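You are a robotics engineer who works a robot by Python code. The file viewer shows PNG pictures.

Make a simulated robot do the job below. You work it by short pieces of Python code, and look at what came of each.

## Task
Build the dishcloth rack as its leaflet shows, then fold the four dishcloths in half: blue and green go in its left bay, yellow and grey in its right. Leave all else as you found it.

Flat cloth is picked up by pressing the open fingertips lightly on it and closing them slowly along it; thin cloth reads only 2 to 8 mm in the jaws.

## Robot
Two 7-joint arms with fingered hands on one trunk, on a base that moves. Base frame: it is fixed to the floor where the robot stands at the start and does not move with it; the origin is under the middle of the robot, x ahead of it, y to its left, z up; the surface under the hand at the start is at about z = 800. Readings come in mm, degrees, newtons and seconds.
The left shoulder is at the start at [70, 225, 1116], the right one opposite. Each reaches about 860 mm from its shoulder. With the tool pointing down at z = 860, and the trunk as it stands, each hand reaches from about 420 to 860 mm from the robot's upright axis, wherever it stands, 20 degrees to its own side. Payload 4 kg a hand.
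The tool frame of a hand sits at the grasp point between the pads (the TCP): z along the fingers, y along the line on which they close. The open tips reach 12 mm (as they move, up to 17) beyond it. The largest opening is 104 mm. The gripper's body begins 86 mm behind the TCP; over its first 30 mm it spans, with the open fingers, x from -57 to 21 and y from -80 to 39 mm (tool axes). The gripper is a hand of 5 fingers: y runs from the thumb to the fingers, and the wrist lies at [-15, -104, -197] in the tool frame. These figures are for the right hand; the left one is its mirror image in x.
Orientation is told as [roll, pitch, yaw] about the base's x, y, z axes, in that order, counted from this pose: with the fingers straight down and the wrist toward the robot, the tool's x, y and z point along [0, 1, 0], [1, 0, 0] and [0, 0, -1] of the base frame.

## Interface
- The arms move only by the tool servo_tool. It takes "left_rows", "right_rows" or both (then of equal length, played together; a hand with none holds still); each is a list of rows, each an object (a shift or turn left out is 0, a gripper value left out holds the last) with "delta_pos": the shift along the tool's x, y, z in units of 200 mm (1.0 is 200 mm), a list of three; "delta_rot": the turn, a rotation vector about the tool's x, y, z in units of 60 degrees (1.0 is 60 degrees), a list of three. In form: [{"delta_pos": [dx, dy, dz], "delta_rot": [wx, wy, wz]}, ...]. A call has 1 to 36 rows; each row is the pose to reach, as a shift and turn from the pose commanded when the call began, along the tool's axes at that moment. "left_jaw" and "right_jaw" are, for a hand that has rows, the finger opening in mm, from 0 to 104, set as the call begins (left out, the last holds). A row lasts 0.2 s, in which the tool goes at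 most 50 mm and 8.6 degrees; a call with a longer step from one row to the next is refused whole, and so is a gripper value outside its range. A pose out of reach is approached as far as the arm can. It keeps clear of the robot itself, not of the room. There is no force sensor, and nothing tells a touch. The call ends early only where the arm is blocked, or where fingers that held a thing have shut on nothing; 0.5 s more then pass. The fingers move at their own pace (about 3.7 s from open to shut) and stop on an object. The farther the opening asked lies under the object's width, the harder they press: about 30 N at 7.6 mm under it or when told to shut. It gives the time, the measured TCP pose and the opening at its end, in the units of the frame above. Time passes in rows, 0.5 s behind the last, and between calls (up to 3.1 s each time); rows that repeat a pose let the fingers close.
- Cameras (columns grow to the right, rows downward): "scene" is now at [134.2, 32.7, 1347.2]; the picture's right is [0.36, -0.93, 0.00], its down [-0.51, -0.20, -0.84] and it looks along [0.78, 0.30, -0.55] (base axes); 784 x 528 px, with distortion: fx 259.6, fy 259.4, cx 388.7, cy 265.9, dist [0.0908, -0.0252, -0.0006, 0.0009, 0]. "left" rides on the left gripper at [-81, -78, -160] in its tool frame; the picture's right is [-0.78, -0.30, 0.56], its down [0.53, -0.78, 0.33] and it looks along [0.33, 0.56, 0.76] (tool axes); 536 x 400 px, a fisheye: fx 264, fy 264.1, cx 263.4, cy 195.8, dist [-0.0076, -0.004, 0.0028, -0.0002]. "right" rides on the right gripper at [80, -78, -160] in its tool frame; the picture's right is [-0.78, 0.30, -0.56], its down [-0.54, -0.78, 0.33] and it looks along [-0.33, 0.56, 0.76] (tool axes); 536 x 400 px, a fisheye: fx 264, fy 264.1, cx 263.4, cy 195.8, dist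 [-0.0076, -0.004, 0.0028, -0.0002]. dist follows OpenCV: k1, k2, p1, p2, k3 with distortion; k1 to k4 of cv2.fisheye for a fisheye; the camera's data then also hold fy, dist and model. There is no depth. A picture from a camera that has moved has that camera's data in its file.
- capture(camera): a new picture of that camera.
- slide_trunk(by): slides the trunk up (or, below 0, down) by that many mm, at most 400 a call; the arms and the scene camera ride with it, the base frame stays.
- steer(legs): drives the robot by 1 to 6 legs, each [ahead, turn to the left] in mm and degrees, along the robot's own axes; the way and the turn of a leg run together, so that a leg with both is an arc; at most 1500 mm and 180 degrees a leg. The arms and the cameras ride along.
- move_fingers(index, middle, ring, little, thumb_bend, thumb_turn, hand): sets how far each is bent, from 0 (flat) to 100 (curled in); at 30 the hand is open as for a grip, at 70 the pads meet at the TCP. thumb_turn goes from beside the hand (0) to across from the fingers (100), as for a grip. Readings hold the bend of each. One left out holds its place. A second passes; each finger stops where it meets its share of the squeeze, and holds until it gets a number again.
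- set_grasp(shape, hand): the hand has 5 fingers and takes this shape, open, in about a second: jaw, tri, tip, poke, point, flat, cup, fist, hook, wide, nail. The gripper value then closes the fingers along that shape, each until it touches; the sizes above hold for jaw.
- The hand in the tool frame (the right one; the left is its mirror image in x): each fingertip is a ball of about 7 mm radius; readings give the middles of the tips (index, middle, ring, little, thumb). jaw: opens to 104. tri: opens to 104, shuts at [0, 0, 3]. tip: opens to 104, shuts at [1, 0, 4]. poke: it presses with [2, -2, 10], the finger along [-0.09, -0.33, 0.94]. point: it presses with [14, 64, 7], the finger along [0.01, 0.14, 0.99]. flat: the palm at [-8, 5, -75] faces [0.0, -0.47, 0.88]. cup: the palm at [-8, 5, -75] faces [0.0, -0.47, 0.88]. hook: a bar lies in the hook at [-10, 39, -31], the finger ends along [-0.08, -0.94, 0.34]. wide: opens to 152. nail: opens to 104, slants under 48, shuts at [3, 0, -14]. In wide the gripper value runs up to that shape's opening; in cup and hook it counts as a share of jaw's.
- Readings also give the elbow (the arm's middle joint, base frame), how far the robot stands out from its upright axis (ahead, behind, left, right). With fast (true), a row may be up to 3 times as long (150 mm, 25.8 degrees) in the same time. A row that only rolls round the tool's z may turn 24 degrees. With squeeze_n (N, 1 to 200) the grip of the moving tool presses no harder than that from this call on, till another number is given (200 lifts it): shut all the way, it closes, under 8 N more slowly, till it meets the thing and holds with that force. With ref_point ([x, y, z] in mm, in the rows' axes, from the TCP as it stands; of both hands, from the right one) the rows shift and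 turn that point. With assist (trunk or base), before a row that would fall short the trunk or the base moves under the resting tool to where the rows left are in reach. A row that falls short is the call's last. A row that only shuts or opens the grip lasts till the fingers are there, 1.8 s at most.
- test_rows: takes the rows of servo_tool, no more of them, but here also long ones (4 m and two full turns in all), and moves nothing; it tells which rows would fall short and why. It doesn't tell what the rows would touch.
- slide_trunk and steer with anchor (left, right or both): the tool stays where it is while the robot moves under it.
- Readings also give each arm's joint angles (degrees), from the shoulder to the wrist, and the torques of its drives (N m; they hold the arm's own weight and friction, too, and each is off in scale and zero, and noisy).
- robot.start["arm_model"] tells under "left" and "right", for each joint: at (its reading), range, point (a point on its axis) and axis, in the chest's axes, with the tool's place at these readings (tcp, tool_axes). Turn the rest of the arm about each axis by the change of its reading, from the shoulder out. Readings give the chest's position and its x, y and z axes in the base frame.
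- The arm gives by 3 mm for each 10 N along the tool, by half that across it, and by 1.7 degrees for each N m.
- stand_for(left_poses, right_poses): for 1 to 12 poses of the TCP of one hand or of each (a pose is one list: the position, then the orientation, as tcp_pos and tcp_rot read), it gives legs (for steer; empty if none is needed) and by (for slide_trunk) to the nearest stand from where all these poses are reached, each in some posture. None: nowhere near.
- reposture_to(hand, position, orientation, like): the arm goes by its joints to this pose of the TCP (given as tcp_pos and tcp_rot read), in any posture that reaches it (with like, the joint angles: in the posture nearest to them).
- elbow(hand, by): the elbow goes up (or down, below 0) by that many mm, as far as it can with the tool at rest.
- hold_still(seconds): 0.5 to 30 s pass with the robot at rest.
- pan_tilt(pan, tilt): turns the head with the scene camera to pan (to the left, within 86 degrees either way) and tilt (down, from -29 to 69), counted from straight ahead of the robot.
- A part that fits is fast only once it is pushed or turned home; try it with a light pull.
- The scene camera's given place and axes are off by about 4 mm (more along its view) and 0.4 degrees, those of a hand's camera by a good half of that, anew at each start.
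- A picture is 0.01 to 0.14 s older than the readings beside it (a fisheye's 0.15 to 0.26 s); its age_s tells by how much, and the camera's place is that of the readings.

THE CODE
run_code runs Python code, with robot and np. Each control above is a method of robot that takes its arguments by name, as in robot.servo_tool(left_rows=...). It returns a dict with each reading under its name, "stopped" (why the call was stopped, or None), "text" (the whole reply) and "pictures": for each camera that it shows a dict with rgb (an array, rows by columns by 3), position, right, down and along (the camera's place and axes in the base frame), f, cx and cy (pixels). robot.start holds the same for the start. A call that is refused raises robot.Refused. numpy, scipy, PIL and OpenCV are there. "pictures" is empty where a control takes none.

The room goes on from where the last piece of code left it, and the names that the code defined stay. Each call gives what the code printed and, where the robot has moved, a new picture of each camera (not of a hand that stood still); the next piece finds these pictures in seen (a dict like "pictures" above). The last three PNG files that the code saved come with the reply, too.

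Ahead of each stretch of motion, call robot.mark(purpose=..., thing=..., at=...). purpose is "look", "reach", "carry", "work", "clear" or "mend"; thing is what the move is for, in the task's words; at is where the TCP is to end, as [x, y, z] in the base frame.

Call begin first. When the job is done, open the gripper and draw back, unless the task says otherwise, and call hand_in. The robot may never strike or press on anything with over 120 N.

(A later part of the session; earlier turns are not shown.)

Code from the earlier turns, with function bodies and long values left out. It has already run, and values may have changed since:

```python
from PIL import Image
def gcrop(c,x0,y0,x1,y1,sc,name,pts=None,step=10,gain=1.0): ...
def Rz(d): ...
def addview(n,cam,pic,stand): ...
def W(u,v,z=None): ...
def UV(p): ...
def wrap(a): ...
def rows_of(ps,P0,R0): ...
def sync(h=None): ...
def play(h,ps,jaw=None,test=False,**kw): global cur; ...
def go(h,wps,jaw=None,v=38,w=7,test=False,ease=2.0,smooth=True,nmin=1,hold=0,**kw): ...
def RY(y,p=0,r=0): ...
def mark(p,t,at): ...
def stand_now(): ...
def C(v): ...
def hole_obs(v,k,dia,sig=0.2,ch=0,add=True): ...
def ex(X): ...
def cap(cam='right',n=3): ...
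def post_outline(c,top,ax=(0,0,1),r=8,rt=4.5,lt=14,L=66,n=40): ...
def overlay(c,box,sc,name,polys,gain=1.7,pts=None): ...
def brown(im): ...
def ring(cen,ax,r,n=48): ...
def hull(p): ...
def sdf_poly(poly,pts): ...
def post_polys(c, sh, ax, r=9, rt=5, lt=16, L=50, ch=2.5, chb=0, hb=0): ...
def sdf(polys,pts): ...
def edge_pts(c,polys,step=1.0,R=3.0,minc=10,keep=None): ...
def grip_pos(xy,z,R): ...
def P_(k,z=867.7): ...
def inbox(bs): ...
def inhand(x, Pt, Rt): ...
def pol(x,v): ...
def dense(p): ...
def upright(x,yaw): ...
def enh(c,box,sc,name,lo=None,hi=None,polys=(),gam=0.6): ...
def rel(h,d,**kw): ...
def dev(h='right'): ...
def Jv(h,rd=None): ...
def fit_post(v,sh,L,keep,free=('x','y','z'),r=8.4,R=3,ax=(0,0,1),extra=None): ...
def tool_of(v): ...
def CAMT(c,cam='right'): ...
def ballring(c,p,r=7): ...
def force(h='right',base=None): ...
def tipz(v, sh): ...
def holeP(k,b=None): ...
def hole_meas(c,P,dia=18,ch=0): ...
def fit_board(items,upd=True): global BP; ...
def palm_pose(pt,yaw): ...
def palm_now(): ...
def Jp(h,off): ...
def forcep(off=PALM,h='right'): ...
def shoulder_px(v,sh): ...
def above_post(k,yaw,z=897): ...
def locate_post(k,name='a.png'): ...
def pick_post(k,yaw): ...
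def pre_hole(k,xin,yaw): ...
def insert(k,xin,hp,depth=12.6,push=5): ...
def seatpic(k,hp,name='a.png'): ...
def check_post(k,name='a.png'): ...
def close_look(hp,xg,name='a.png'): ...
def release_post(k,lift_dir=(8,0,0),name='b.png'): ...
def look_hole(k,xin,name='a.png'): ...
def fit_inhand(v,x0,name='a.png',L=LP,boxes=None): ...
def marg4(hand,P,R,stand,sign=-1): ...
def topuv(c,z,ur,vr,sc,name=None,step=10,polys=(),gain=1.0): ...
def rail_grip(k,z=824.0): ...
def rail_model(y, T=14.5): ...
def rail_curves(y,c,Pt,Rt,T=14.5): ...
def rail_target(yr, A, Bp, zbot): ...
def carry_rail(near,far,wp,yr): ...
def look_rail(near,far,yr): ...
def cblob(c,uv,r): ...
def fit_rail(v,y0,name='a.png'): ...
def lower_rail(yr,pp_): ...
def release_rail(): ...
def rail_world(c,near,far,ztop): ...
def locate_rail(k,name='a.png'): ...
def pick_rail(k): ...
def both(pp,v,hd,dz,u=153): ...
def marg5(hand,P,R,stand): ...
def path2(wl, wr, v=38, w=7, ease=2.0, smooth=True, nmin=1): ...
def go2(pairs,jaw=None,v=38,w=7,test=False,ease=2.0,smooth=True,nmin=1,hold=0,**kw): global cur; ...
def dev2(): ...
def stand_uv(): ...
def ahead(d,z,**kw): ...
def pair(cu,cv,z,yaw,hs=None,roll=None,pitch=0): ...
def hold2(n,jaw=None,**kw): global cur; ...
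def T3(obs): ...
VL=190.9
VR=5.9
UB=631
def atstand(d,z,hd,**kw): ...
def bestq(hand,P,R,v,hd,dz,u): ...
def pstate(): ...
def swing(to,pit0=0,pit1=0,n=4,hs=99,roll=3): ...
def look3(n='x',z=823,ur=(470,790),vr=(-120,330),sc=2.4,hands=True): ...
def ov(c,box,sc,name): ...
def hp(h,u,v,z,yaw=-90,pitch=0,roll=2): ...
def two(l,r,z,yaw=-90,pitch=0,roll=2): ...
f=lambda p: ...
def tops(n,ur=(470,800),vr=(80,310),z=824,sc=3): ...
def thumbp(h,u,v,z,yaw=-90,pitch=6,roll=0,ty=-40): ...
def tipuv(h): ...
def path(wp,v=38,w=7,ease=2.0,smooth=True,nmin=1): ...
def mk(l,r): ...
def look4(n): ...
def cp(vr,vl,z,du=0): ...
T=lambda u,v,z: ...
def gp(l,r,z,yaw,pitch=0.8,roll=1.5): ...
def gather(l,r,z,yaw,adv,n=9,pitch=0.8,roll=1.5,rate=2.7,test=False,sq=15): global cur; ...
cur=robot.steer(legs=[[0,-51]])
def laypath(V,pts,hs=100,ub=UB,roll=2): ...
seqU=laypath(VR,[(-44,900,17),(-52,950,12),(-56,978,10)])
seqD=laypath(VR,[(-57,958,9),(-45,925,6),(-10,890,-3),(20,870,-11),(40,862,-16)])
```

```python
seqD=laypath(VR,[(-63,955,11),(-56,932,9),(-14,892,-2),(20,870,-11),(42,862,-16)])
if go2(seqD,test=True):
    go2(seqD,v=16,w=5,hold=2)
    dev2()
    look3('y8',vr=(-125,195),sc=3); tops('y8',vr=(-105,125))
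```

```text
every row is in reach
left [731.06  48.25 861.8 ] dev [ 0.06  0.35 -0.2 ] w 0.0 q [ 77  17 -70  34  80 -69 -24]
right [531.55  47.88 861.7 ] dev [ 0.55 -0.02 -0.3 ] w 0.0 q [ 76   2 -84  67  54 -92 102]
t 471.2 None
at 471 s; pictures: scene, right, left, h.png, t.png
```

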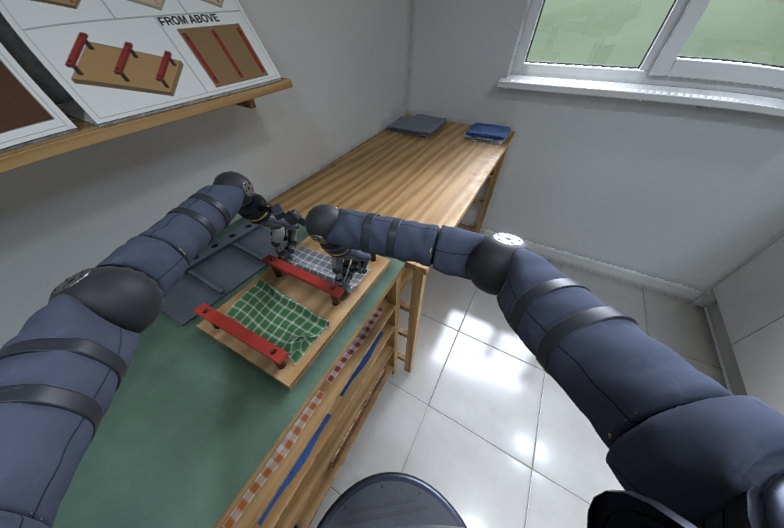

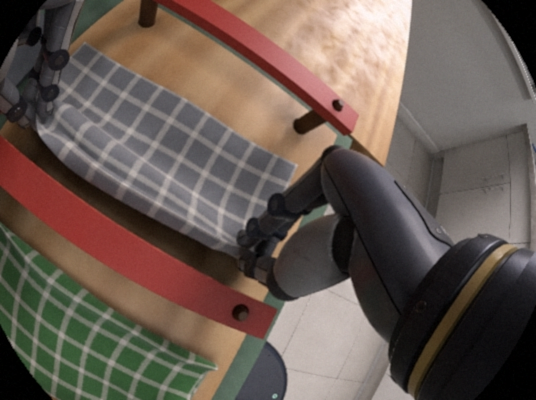

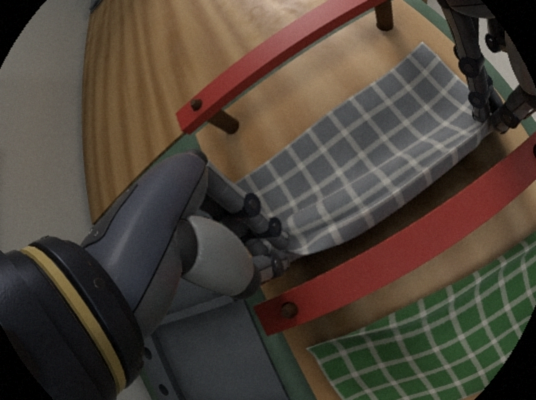

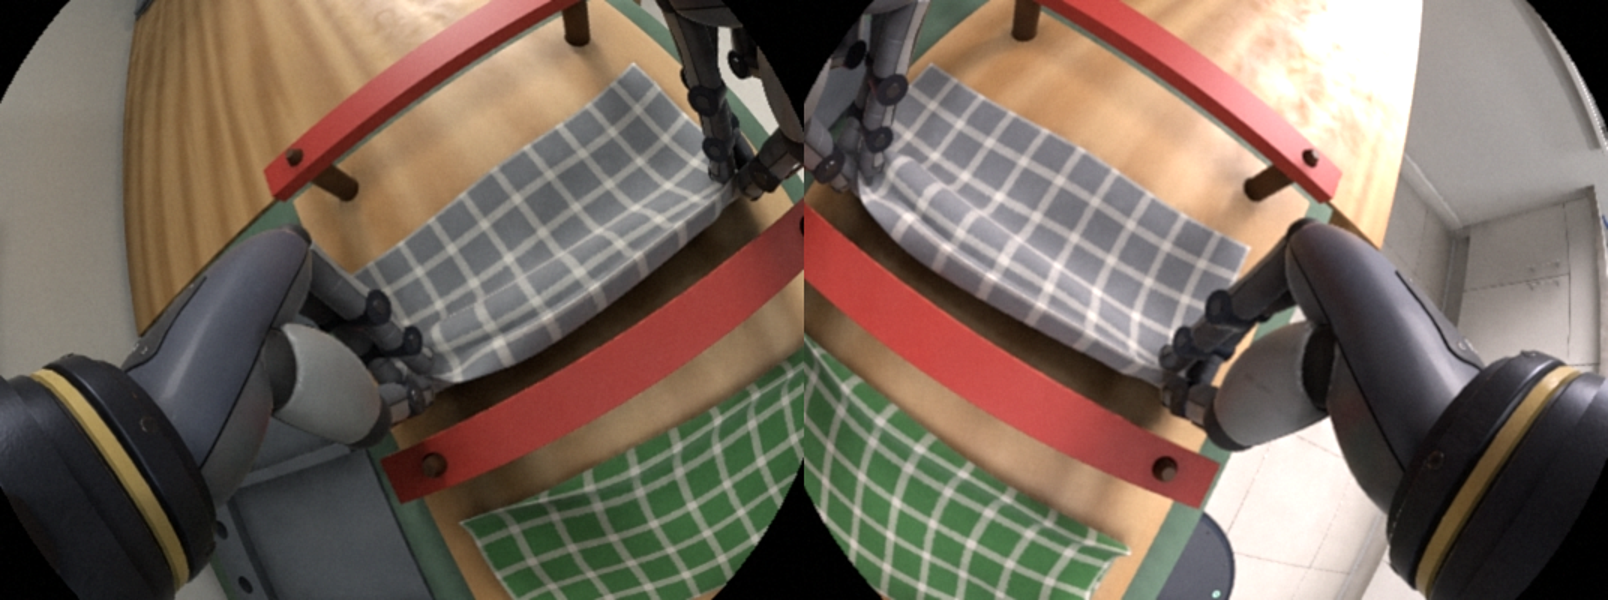

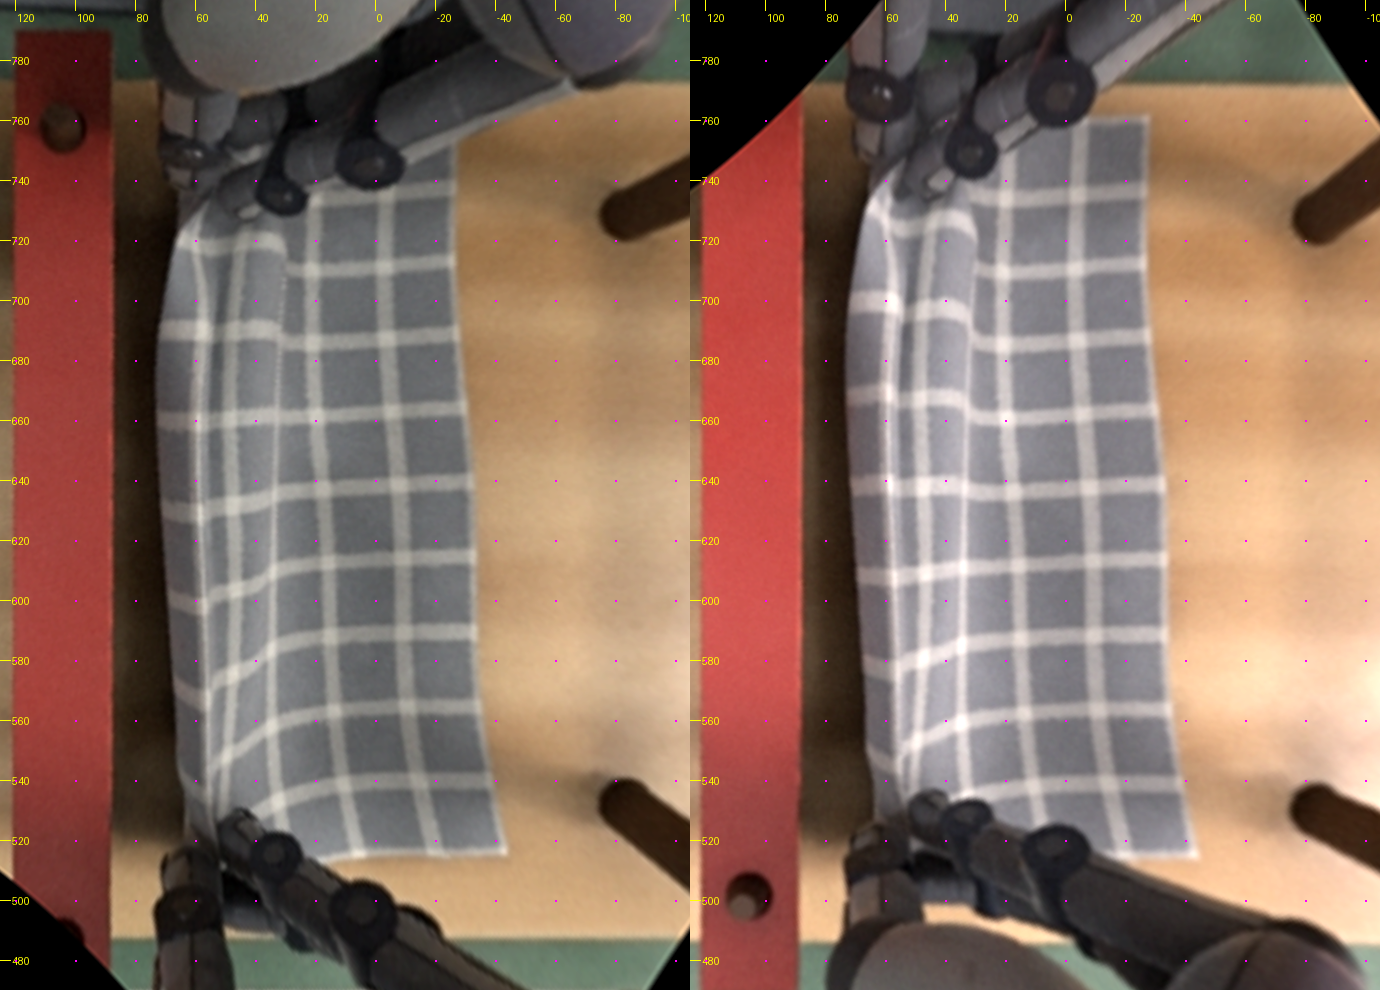

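```python
go2(laypath(VR,[(18,860,-14)]),v=8,hold=2)
dev2()
look3('y9',vr=(-125,195),sc=3); tops('y9',vr=(-105,125))
```

```text
left [731.14  24.88 860.2 ] dev [0.14 0.98 0.2 ] w 0.0 q [ 79   9 -68  19  80 -67 -31]
right [531.04  23.6  860.1 ] dev [ 0.04 -0.3   0.1 ] w 0.0 q [ 76   3 -84  65  52 -91 100]
t 472.8 None
at 473 s; pictures: scene, right, left, h.png, t.png
```

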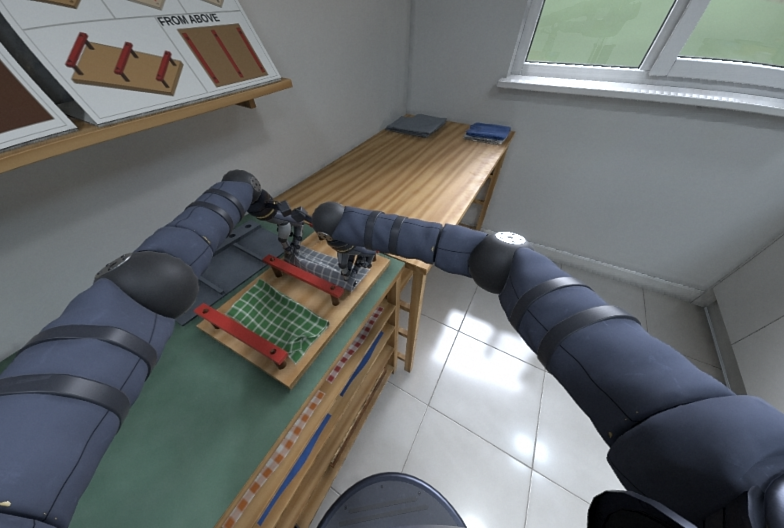

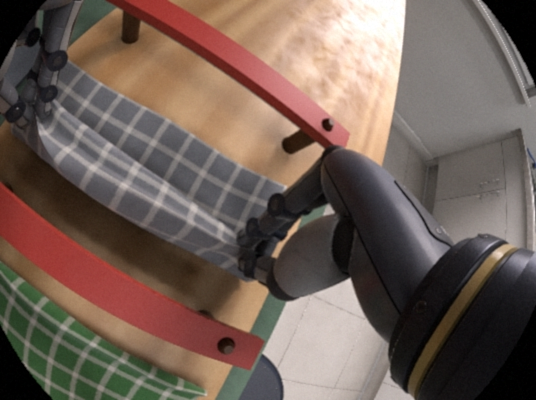

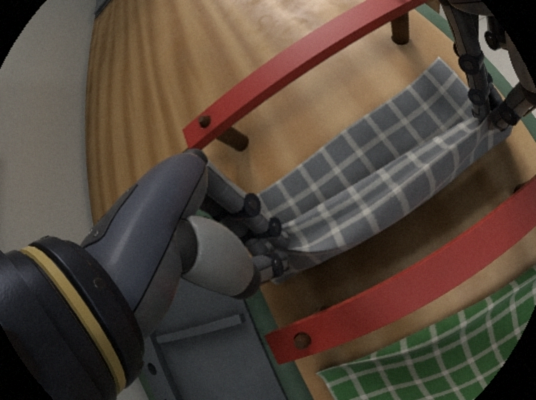

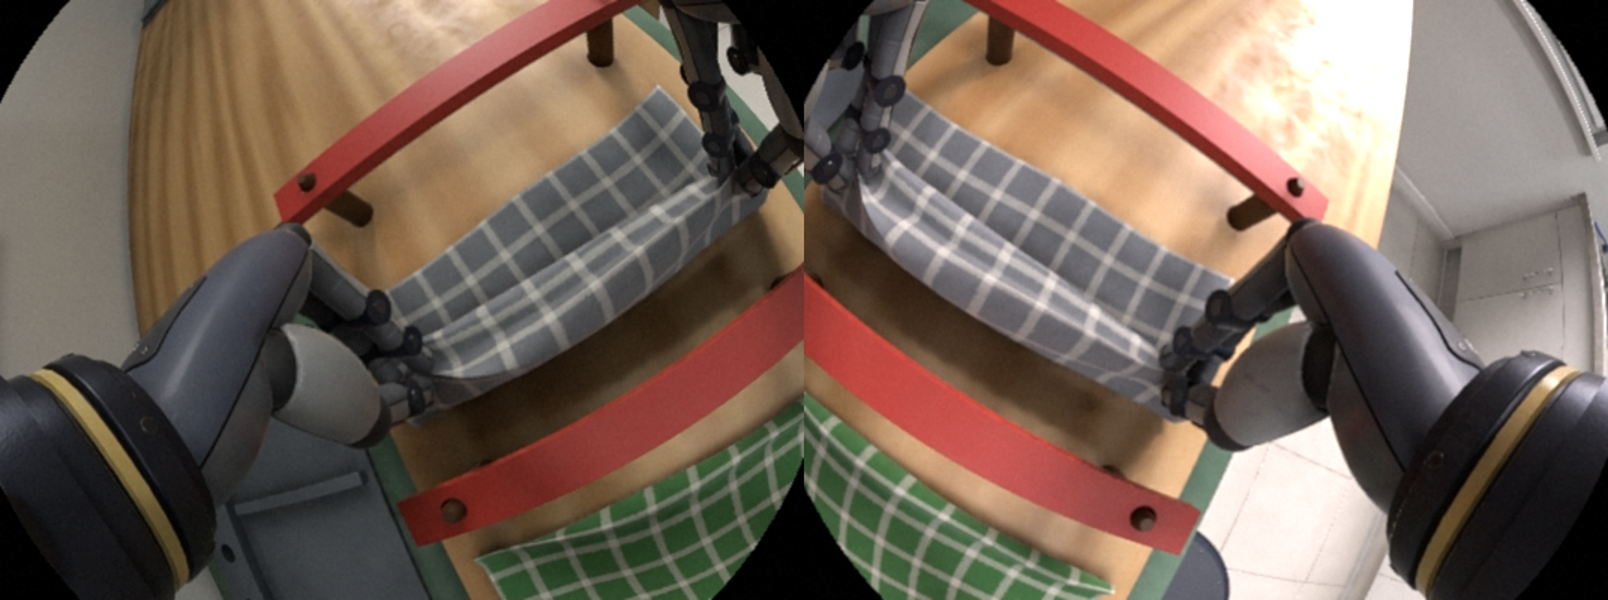

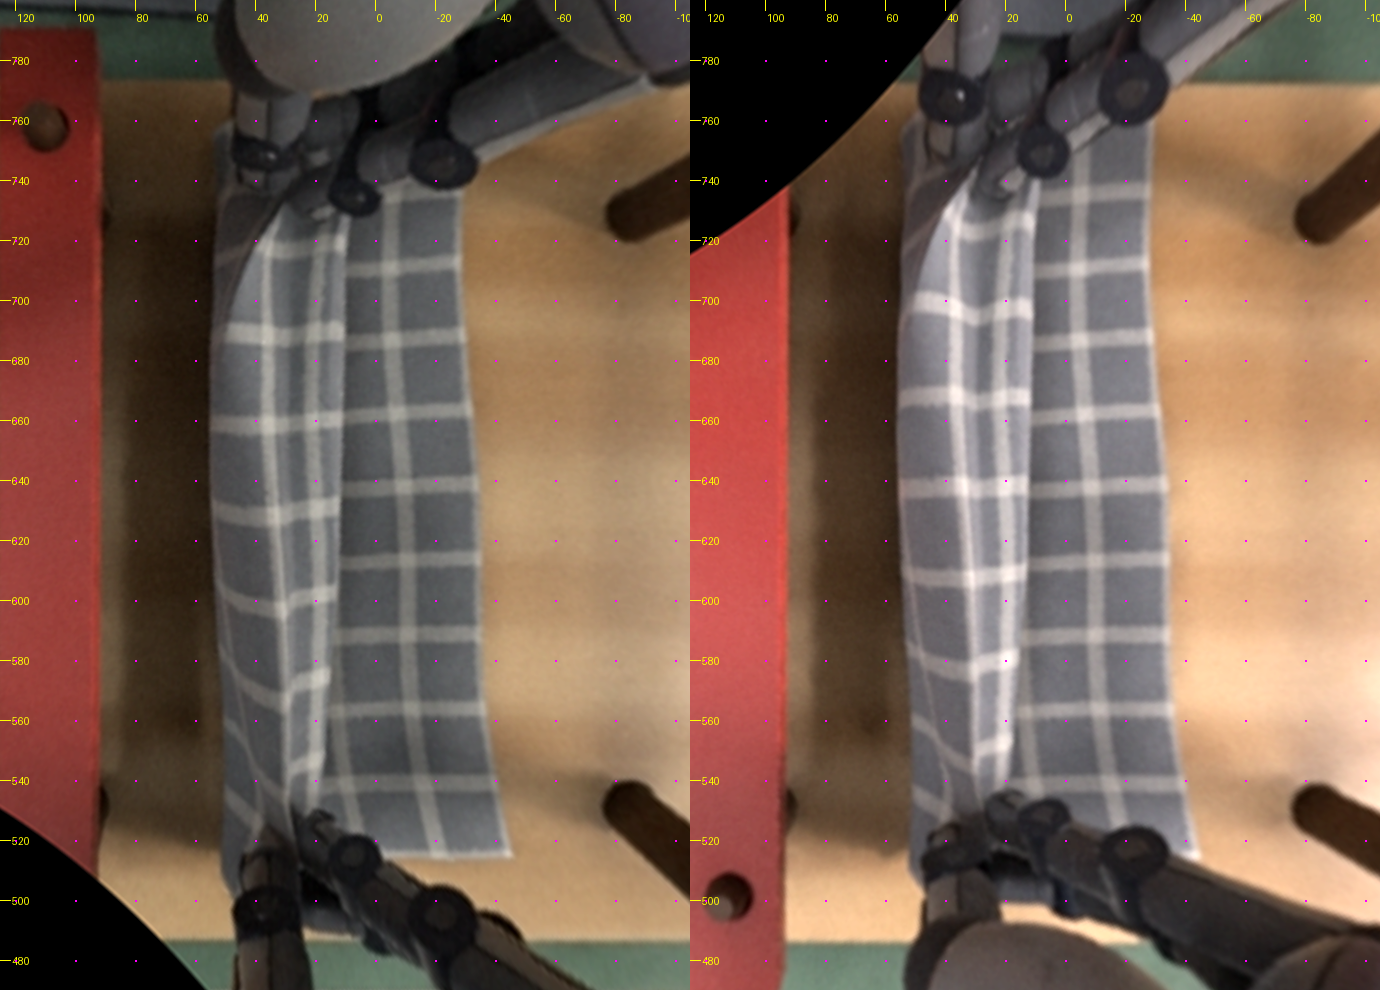

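```python
mark('carry','grey dishcloth',W(531,VR+50,862))
go2(laypath(VR,[(50,864,-18)]),v=10)
mark('clear','grey dishcloth',W(531,VR+5,900))
go2(laypath(VR,[(42,870,-16)]),jaw=22,v=3,hold=2)
go2(laypath(VR,[(28,895,-8),(5,905,2)]),v=16,hold=2)
dev2()
look3('y10',vr=(-125,195),sc=3); tops('y10',vr=(-105,125))
```

```text
left [730.92  11.15 905.  ] dev [-0.08  0.25 -0.  ] w 22.7 q [ 74  25 -64  48  82 -57 -22]
right [531.18  11.13 905.5 ] dev [0.18 0.23 0.5 ] w 20.9 q [ 82   2 -90  72  44 -97 107]
t 477.9 None
at 478 s; pictures: scene, right, left, h.png, t.png
```

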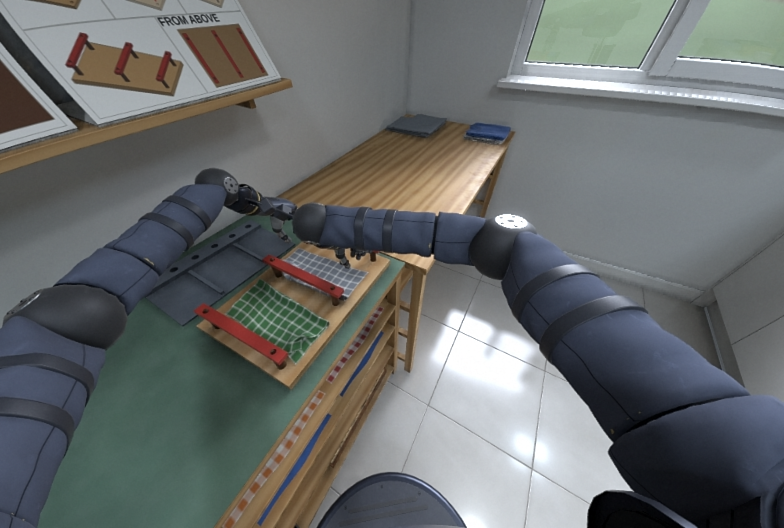

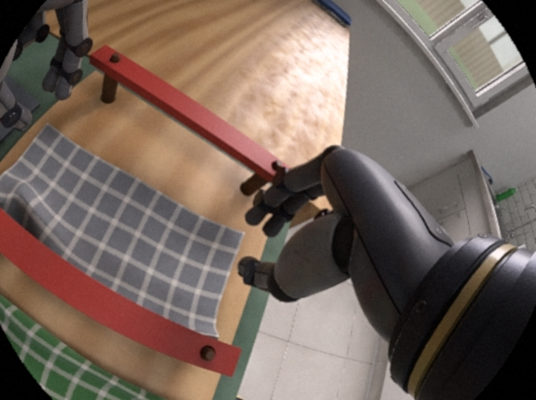

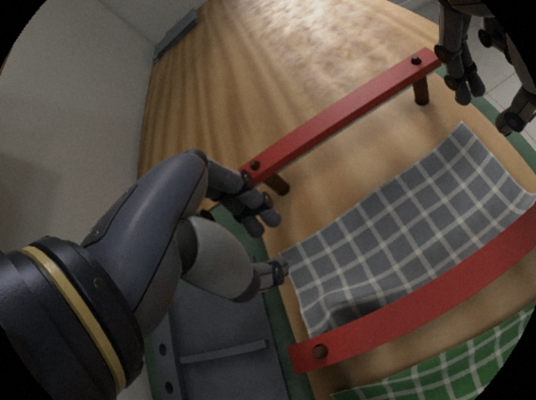

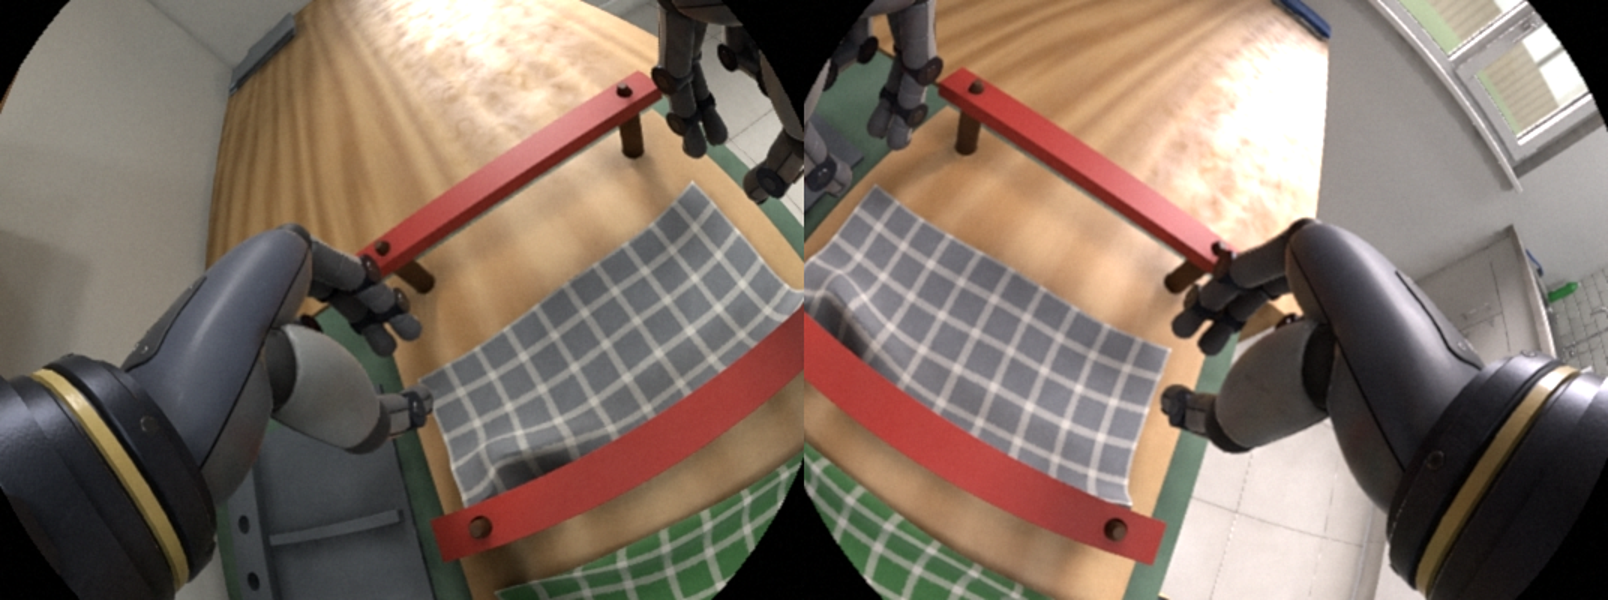

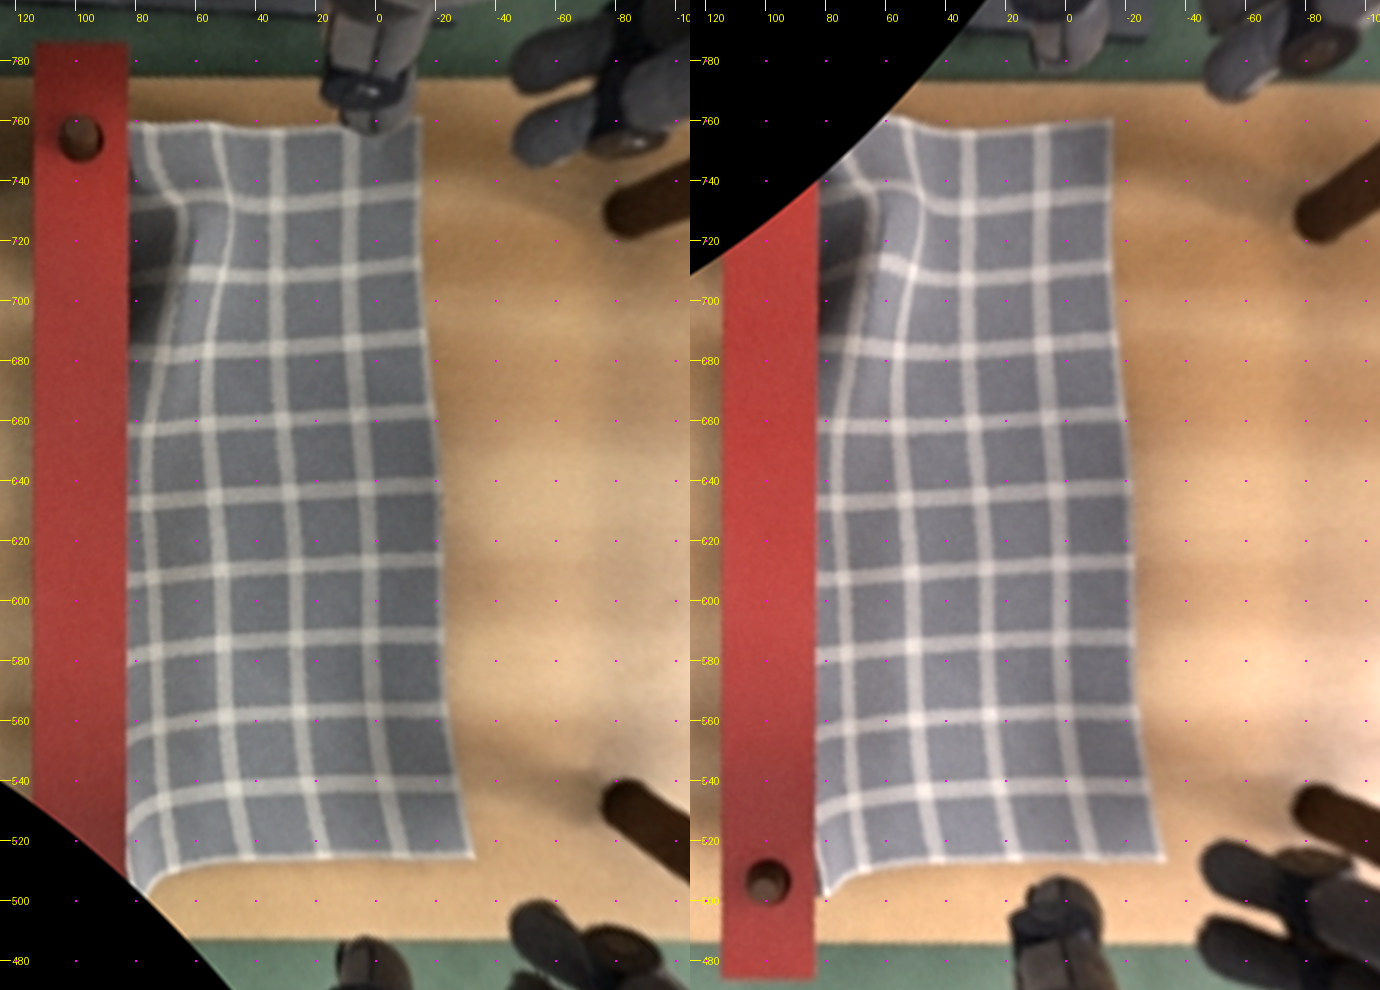

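```python
l0,r0,l1,r1=(724,26),(534,14),(723,-17),(532,-13)
s1=[two(l0,r0,846,-90,4,3)]; s2=[two(l0,r0,833.3,-90,4,3)]; s3=[two(l1,r1,833.3,-92,4,3)]; s4=[two((723,-10),(532,-8),880,-91,5,3),two((727,5),(531,5),935,-90,6,3)]
mark('carry','grey dishcloth',s3[-1]['right'][0])
if go2(s1+s2+s3+s4,test=True):
    go2(s1,v=22); go2(s2,v=7); dev2(); go2(s3,v=9); dev2()
    mark('clear','grey dishcloth',s4[-1]['right'][0])
    go2(s4,v=24,hold=2)
    look3('y11',vr=(-125,195),sc=3); tops('y11',vr=(-105,125))
```

```text
every row is in reach
left [723.61  26.5  835.8 ] dev [-0.39  0.5   2.5 ] w 22.7 q [ 65  27 -63  50  82 -50 -24]
right [534.28  14.89 836.7 ] dev [0.28 0.89 3.4 ] w 21.2 q [ 76   0 -95  68  38 -91 111]
t 480.4 None
left [722.55 -15.73 835.7 ] dev [-0.45  1.27  2.4 ] w 22.3 q [ 70  14 -60  28  86 -51 -38]
right [532.56 -10.88 836.9 ] dev [0.56 2.12 3.6 ] w 20.2 q [ 76   0 -94  64  39 -89 109]
t 482.3 None
at 484 s; pictures: scene, right, left, h.png, t.png
```

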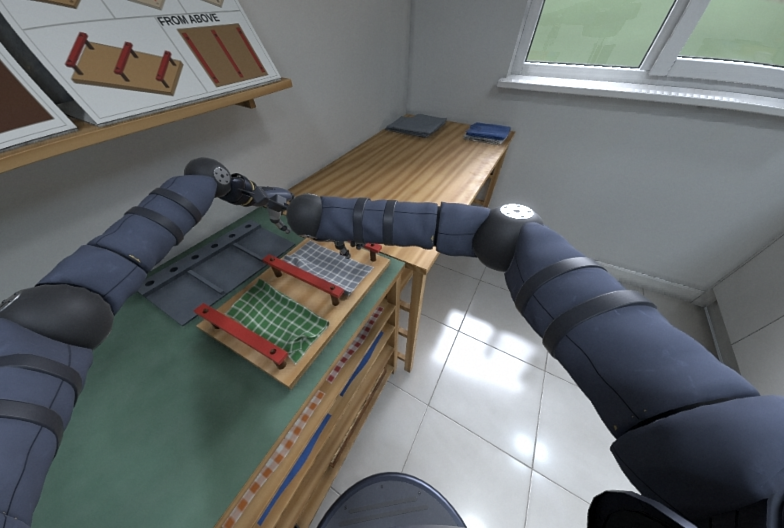

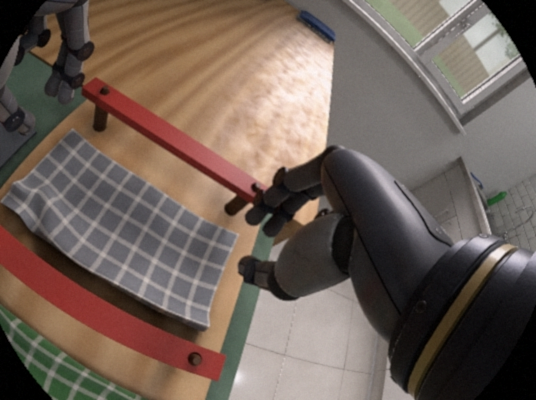

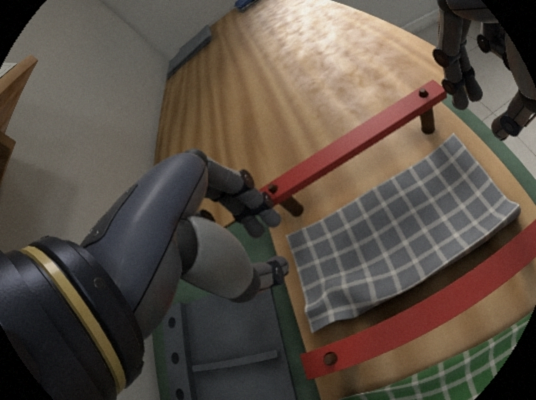

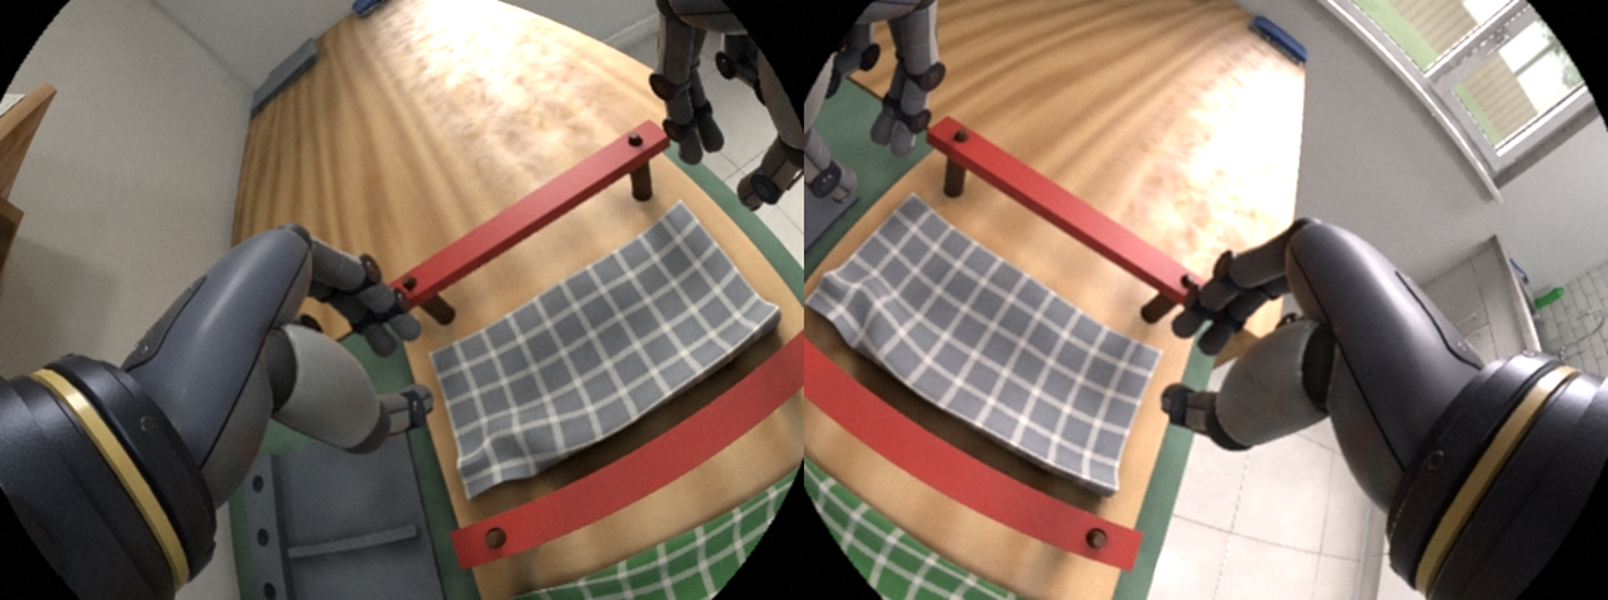

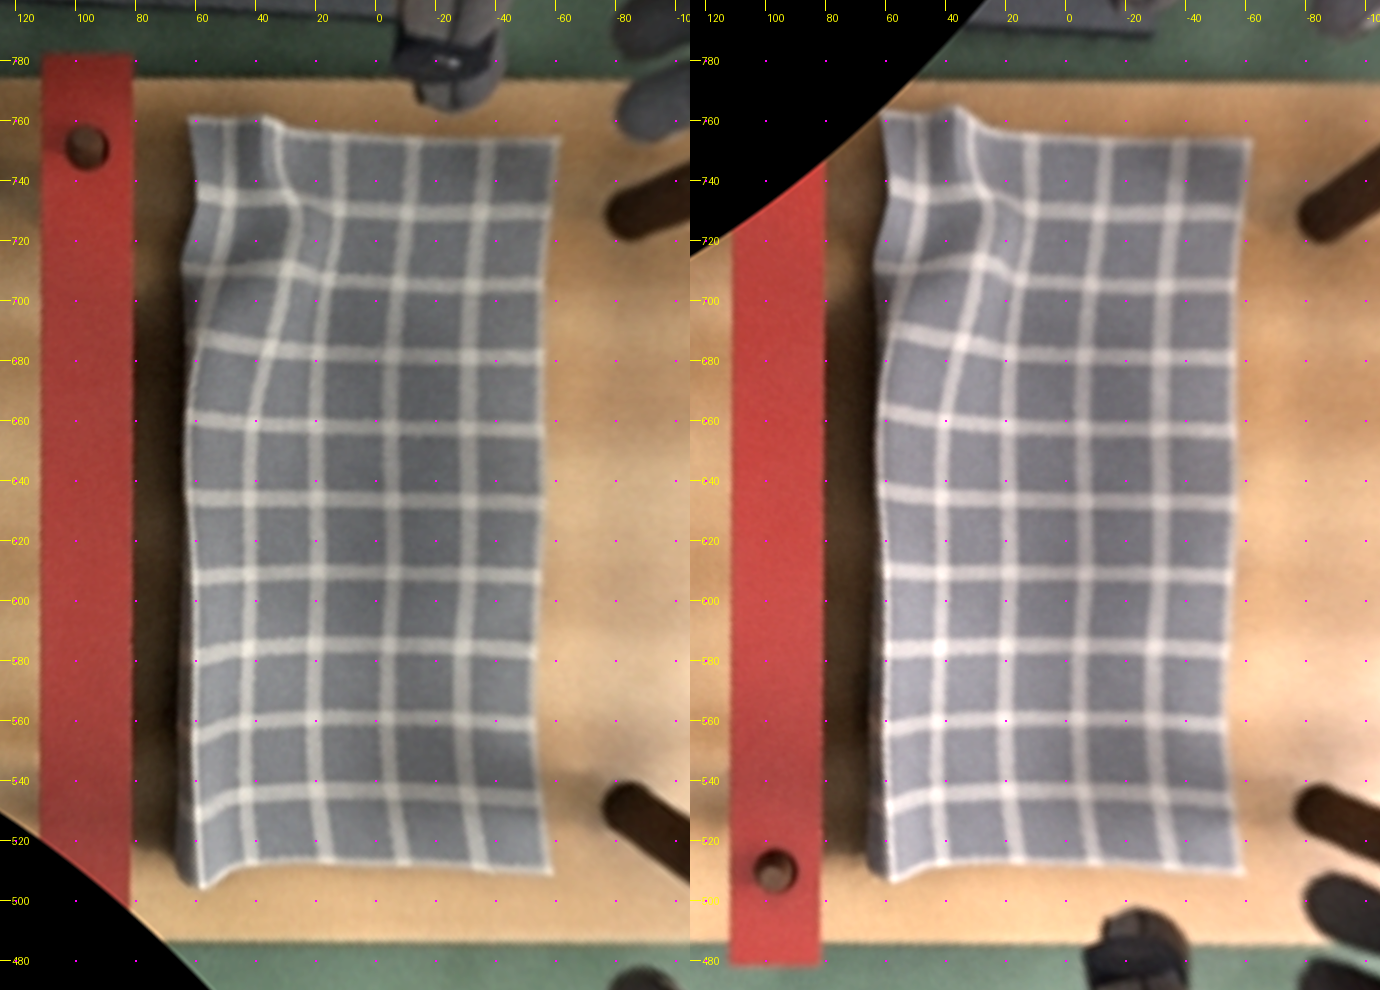

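```python
st=stand_now()
for cam in('scene','left','right'): addview('y12'+cam[0],cam,cap(cam,8),st)
gcrop(C('y12r'),120,210,260,345,7,'a.png',gain=1.7)
gcrop(C('y12l'),275,220,415,345,7,'b.png',gain=1.9)
gcrop(C('y12s'),280,235,390,315,9,'c.png',gain=1.4)
print(UV(C('y12r')['position']),UV(C('y12l')['position']))
```

```text
[ 601.59   99.93 1089.16] [ 653.89  101.31 1092.07]
at 484 s; pictures: a.png, b.png, c.png
```

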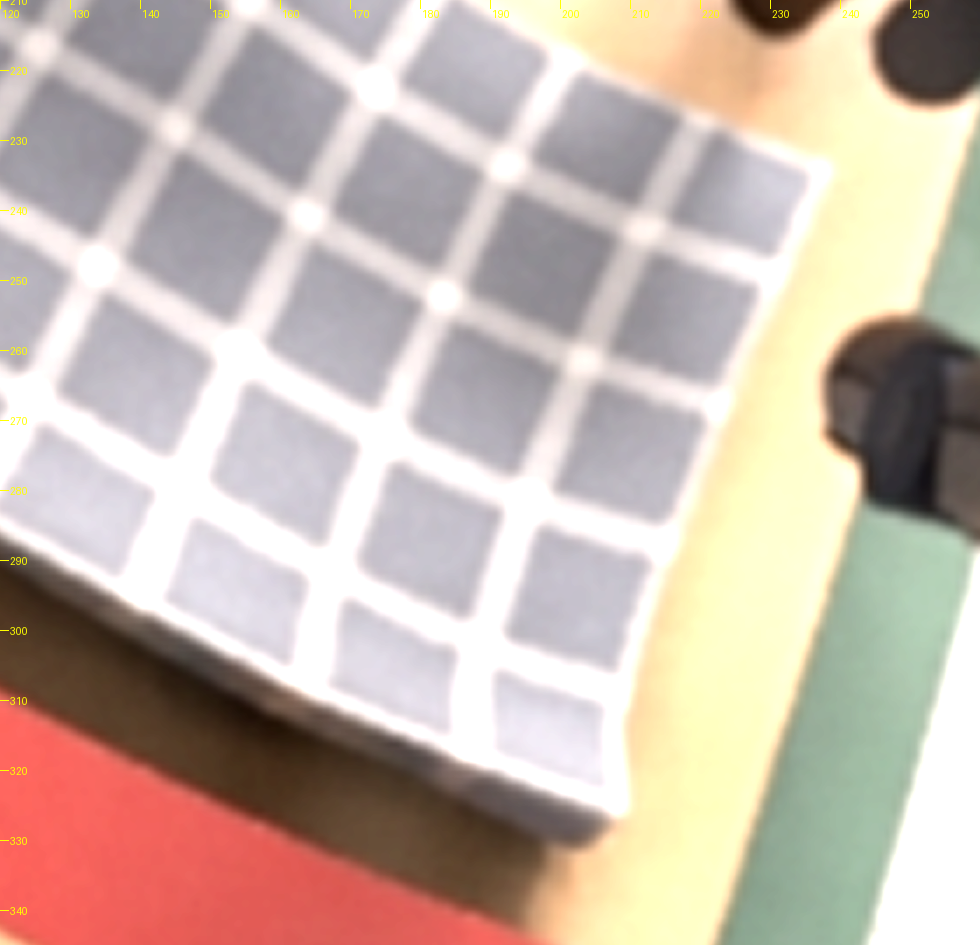

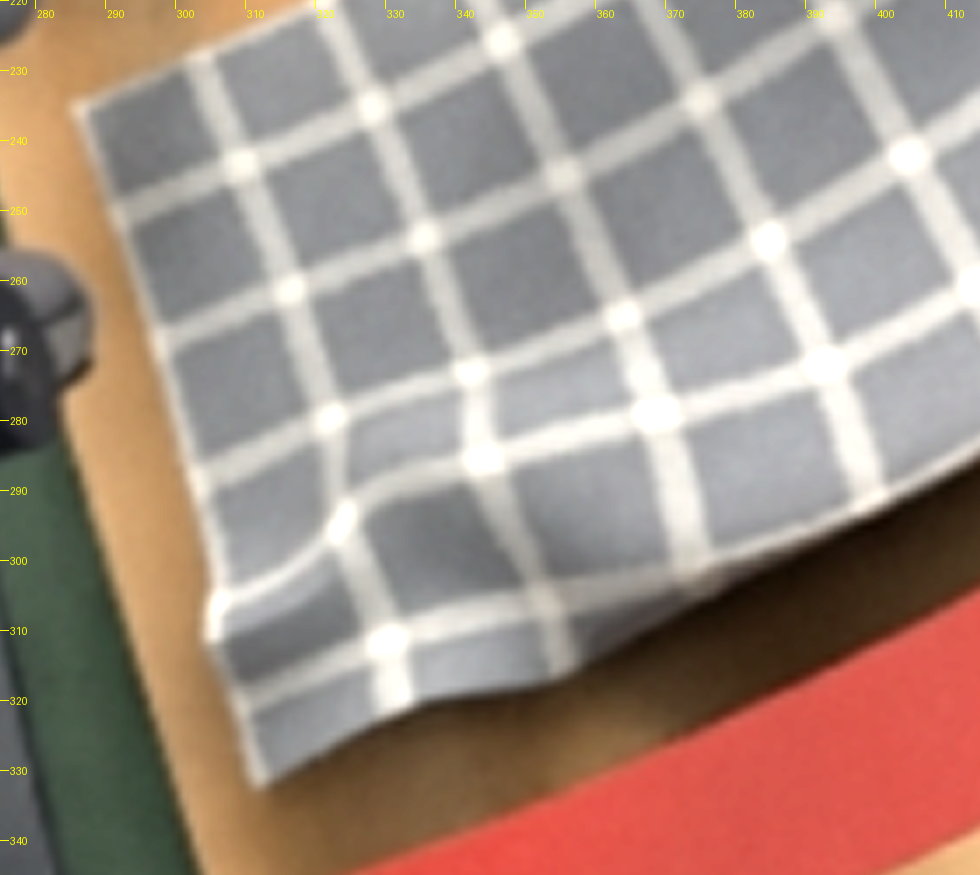

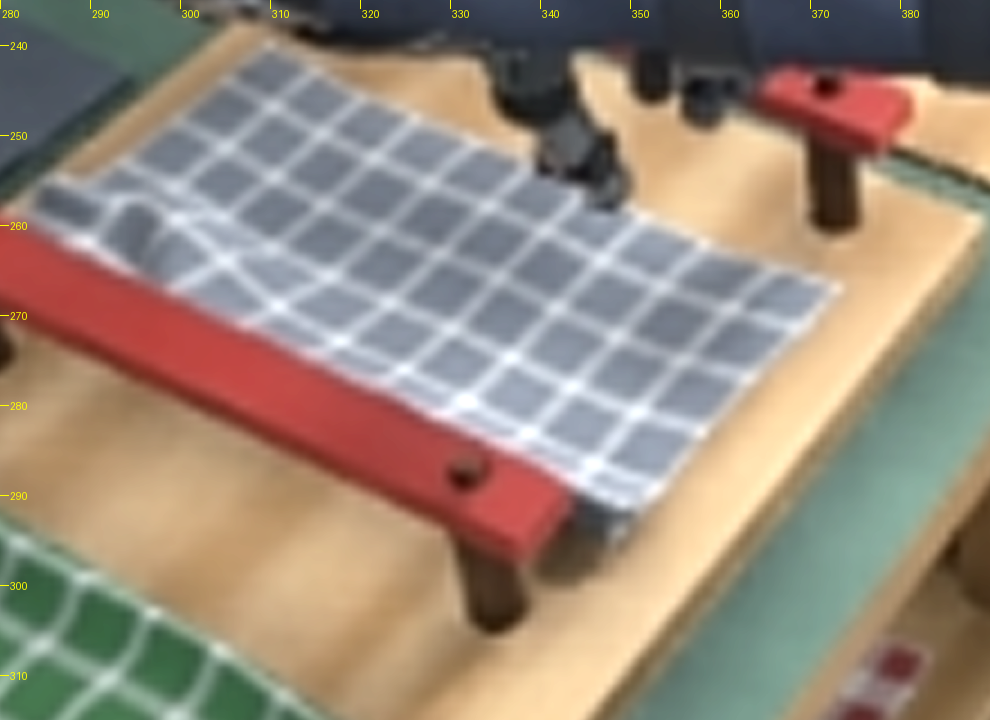

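```python
u0,v0,h0=stand_uv()
for dz in(50,100):
    for hd in(8,14,20,26,32):
        print('dz',dz,'hd',hd,'blue',both(pair(606,782,810,-1.3,hs=100,roll=1.5,pitch=1),v0,hd,dz,u=u0),both(pair(632,782,810,-1.3,hs=100,roll=1.5,pitch=1),v0,hd,dz,u=u0),both(pair(620,782,930,0,hs=100,roll=1.5,pitch=1),v0,hd,dz,u=u0),
          '| yellow',[both(pair(cu,782,810,-1.3,hs=100,roll=1.5,pitch=1),v0,hd,dz,u=u0) for cu in(905,825,780)])
fw=((54,1020,0),(60,950,3),(10,890,14),(-42,864,20)); rv=((-56,1020,4),(-62,950,6),(-10,892,-3),(44,866,-16))
for dz in(50,100):
  for hd in(-32,-38,-44):
    print('dz',dz,'hd',hd,[both(pair(UB,VL+dv,z,-90,hs=100,roll=2,pitch=p),v0,hd,dz,u=u0) for dv,z,p in fw+rv])
```

```text
dz 50 hd 8 blue  34/ 20  39/ 21  29/ 20 | yellow ['-99/-99', ' 50/  7', ' 65/ 15']
dz 50 hd 14 blue  38/ 25  43/ 25  33/ 25 | yellow ['-99/-99', ' 39/ 20', ' 56/ 25']
dz 50 hd 20 blue  43/ 28  49/ 29  38/ 31 | yellow ['-99/-99', ' 19/ 31', ' 45/ 34']
dz 50 hd 26 blue  49/ 26  55/ 29  44/ 30 | yellow ['-99/ 32', '-99/ 41', ' 32/ 41']
dz 50 hd 32 blue  55/ 25  53/ 29  50/ 25 | yellow ['-99/ 45', '-99/ 45', '-99/ 38']
dz 100 hd 8 blue  39/ 20  44/ 20  31/ 21 | yellow ['-99/-99', ' 42/-99', ' 60/ 12']
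dz 100 hd 14 blue  43/ 26  49/ 26  35/ 26 | yellow ['-99/-99', ' 28/ 16', ' 52/ 22']
dz 100 hd 20 blue  48/ 29  54/ 31  40/ 30 | yellow ['-99/-99', '-99/ 28', ' 41/ 32']
dz 100 hd 26 blue  54/ 28  59/ 32  46/ 27 | yellow ['-99/ 21', '-99/ 39', ' 23/ 41']
dz 100 hd 32 blue  55/ 27  51/ 29  52/ 26 | yellow ['-99/ 40', '-99/ 48', '-99/ 43']
dz 50 hd -32 [' 54/  1', ' 57/ 15', ' 55/ 12', ' 46/ 13', ' 38/  7', ' 38/ 16', ' 42/ 22', ' 43/ 23']
dz 50 hd -38 [' 53/  7', ' 58/ 13', ' 63/ 12', ' 57/ 14', ' 49/  6', ' 49/ 22', ' 53/ 24', ' 51/ 26']
dz 50 hd -44 [' 52/  6', ' 52/  9', ' 57/  7', ' 65/  9', ' 55/ 12', ' 60/ 21', ' 59/ 19', ' 53/ 22']
dz 100 hd -32 [' 57/ 11', ' 58/ 13', ' 53/ 11', ' 44/ 12', ' 38/ 17', ' 37/ 20', ' 40/ 20', ' 41/ 22']
dz 100 hd -38 [' 54/ 17', ' 59/ 14', ' 63/ 10', ' 53/ 13', ' 49/ 15', ' 49/ 23', ' 51/ 23', ' 52/ 26']
dz 100 hd -44 [' 54/ 12', ' 53/  8', ' 61/  8', ' 63/  9', ' 60/ 21', ' 59/ 20', ' 62/ 20', ' 54/ 21']
at 484 s; pictures: none, as the robot has not moved
```

```python
print(stand_uv()); print(pstate())
print({k:v for k,v in cur.items() if k not in ('text','pictures')}.keys())
```

```text
(np.float64(140.7671884716639), np.float64(495.7570359054757), np.float64(-53.003088675199436))
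(array([629.,   5., 935., -90.]), np.float64(98.00000000000006))
dict_keys(['stopped', 't', 'left_tcp_pos', 'left_tcp_rot', 'left_grip_width', 'left_shape', 'left_bend', 'left_fingertips', 'left_joint angles', 'left_joint torques', 'left_elbow', 'right_tcp_pos', 'right_tcp_rot', 'right_grip_width', 'right_shape', 'right_bend', 'right_fingertips', 'right_joint angles', 'right_joint torques', 'right_elbow', "left joints allow a turn about the tool's z of", "right joints allow a turn about the tool's z of", 'trunk travel left (down, up)', 'robot x, y, heading', 'stands out', 'chest position', 'chest axes', 'head pan, tilt'])
at 484 s; pictures: none, as the robot has not moved
```

```python
s=stand_uv(); print(s)
for hd in (14,18,22,26,30):
    print(hd,[both(pair(605.8,782,z,-1.3,hs=100,roll=1.5,pitch=.8),s[1],hd,dz,u=s[0]) for dz in (50,100) for z in (809,935)],
      both(pair(605.8+28,782,809,-1.3,hs=100,roll=1.5,pitch=.8),s[1],hd,50,u=s[0]))
print('yellow direct')
for hd in (10,16,22,28):
    print(hd,[both(pair(905.3+20,782,809,-1.3,hs=100,roll=1.5,pitch=.8),s[1],hd,dz,u=s[0]) for dz in (-100,-50,0,50)])
def rot_about(pp,ang):
    st=stand_now(); c=np.array([st[0],st[1],0]); R=Rz(ang)
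    return {h:(c+R@(pp[h][0]-c),R@pp[h][1]) for h in pp}
pre=rot_about(pair(605.8,782,935,-1.3,hs=100,roll=1.5,pitch=.8),-(22+53))
print({h:UV(pre[h][0]).round() for h in pre})
print(go2([pre],test=True))
s_=cap('scene',3); Image.fromarray(s_['rgb']).resize((1568,1056),Image.BICUBIC).save('s.png')
```

```text
(np.float64(140.7671884716639), np.float64(495.7570359054757), np.float64(-53.003088675199436))
14 [' 38/ 25', ' 31/ 24', ' 44/ 26', ' 33/ 24']  44/ 26
18 [' 42/ 26', ' 34/ 28', ' 47/ 28', ' 36/ 27']  47/ 30
22 [' 45/ 28', ' 38/ 29', ' 50/ 29', ' 40/ 30']  51/ 30
26 [' 49/ 26', ' 42/ 30', ' 54/ 28', ' 43/ 29']  55/ 29
30 [' 53/ 25', ' 46/ 28', ' 58/ 28', ' 47/ 26']  56/ 29
yellow direct
10 ['-99/-99', '-99/-99', '-99/-99', '-99/-99']
16 ['-99/-99', '-99/-99', '-99/-99', '-99/-99']
22 ['-99/ 24', '-99/ 21', '-99/-99', '-99/-99']
28 ['-99/ 39', '-99/ 38', '-99/ 36', '-99/ 27']
{'left': array([635., 144., 935.]), 'right': array([440.,  97., 935.])}
every row is in reach
True
at 484 s; pictures: scene, s.png
```

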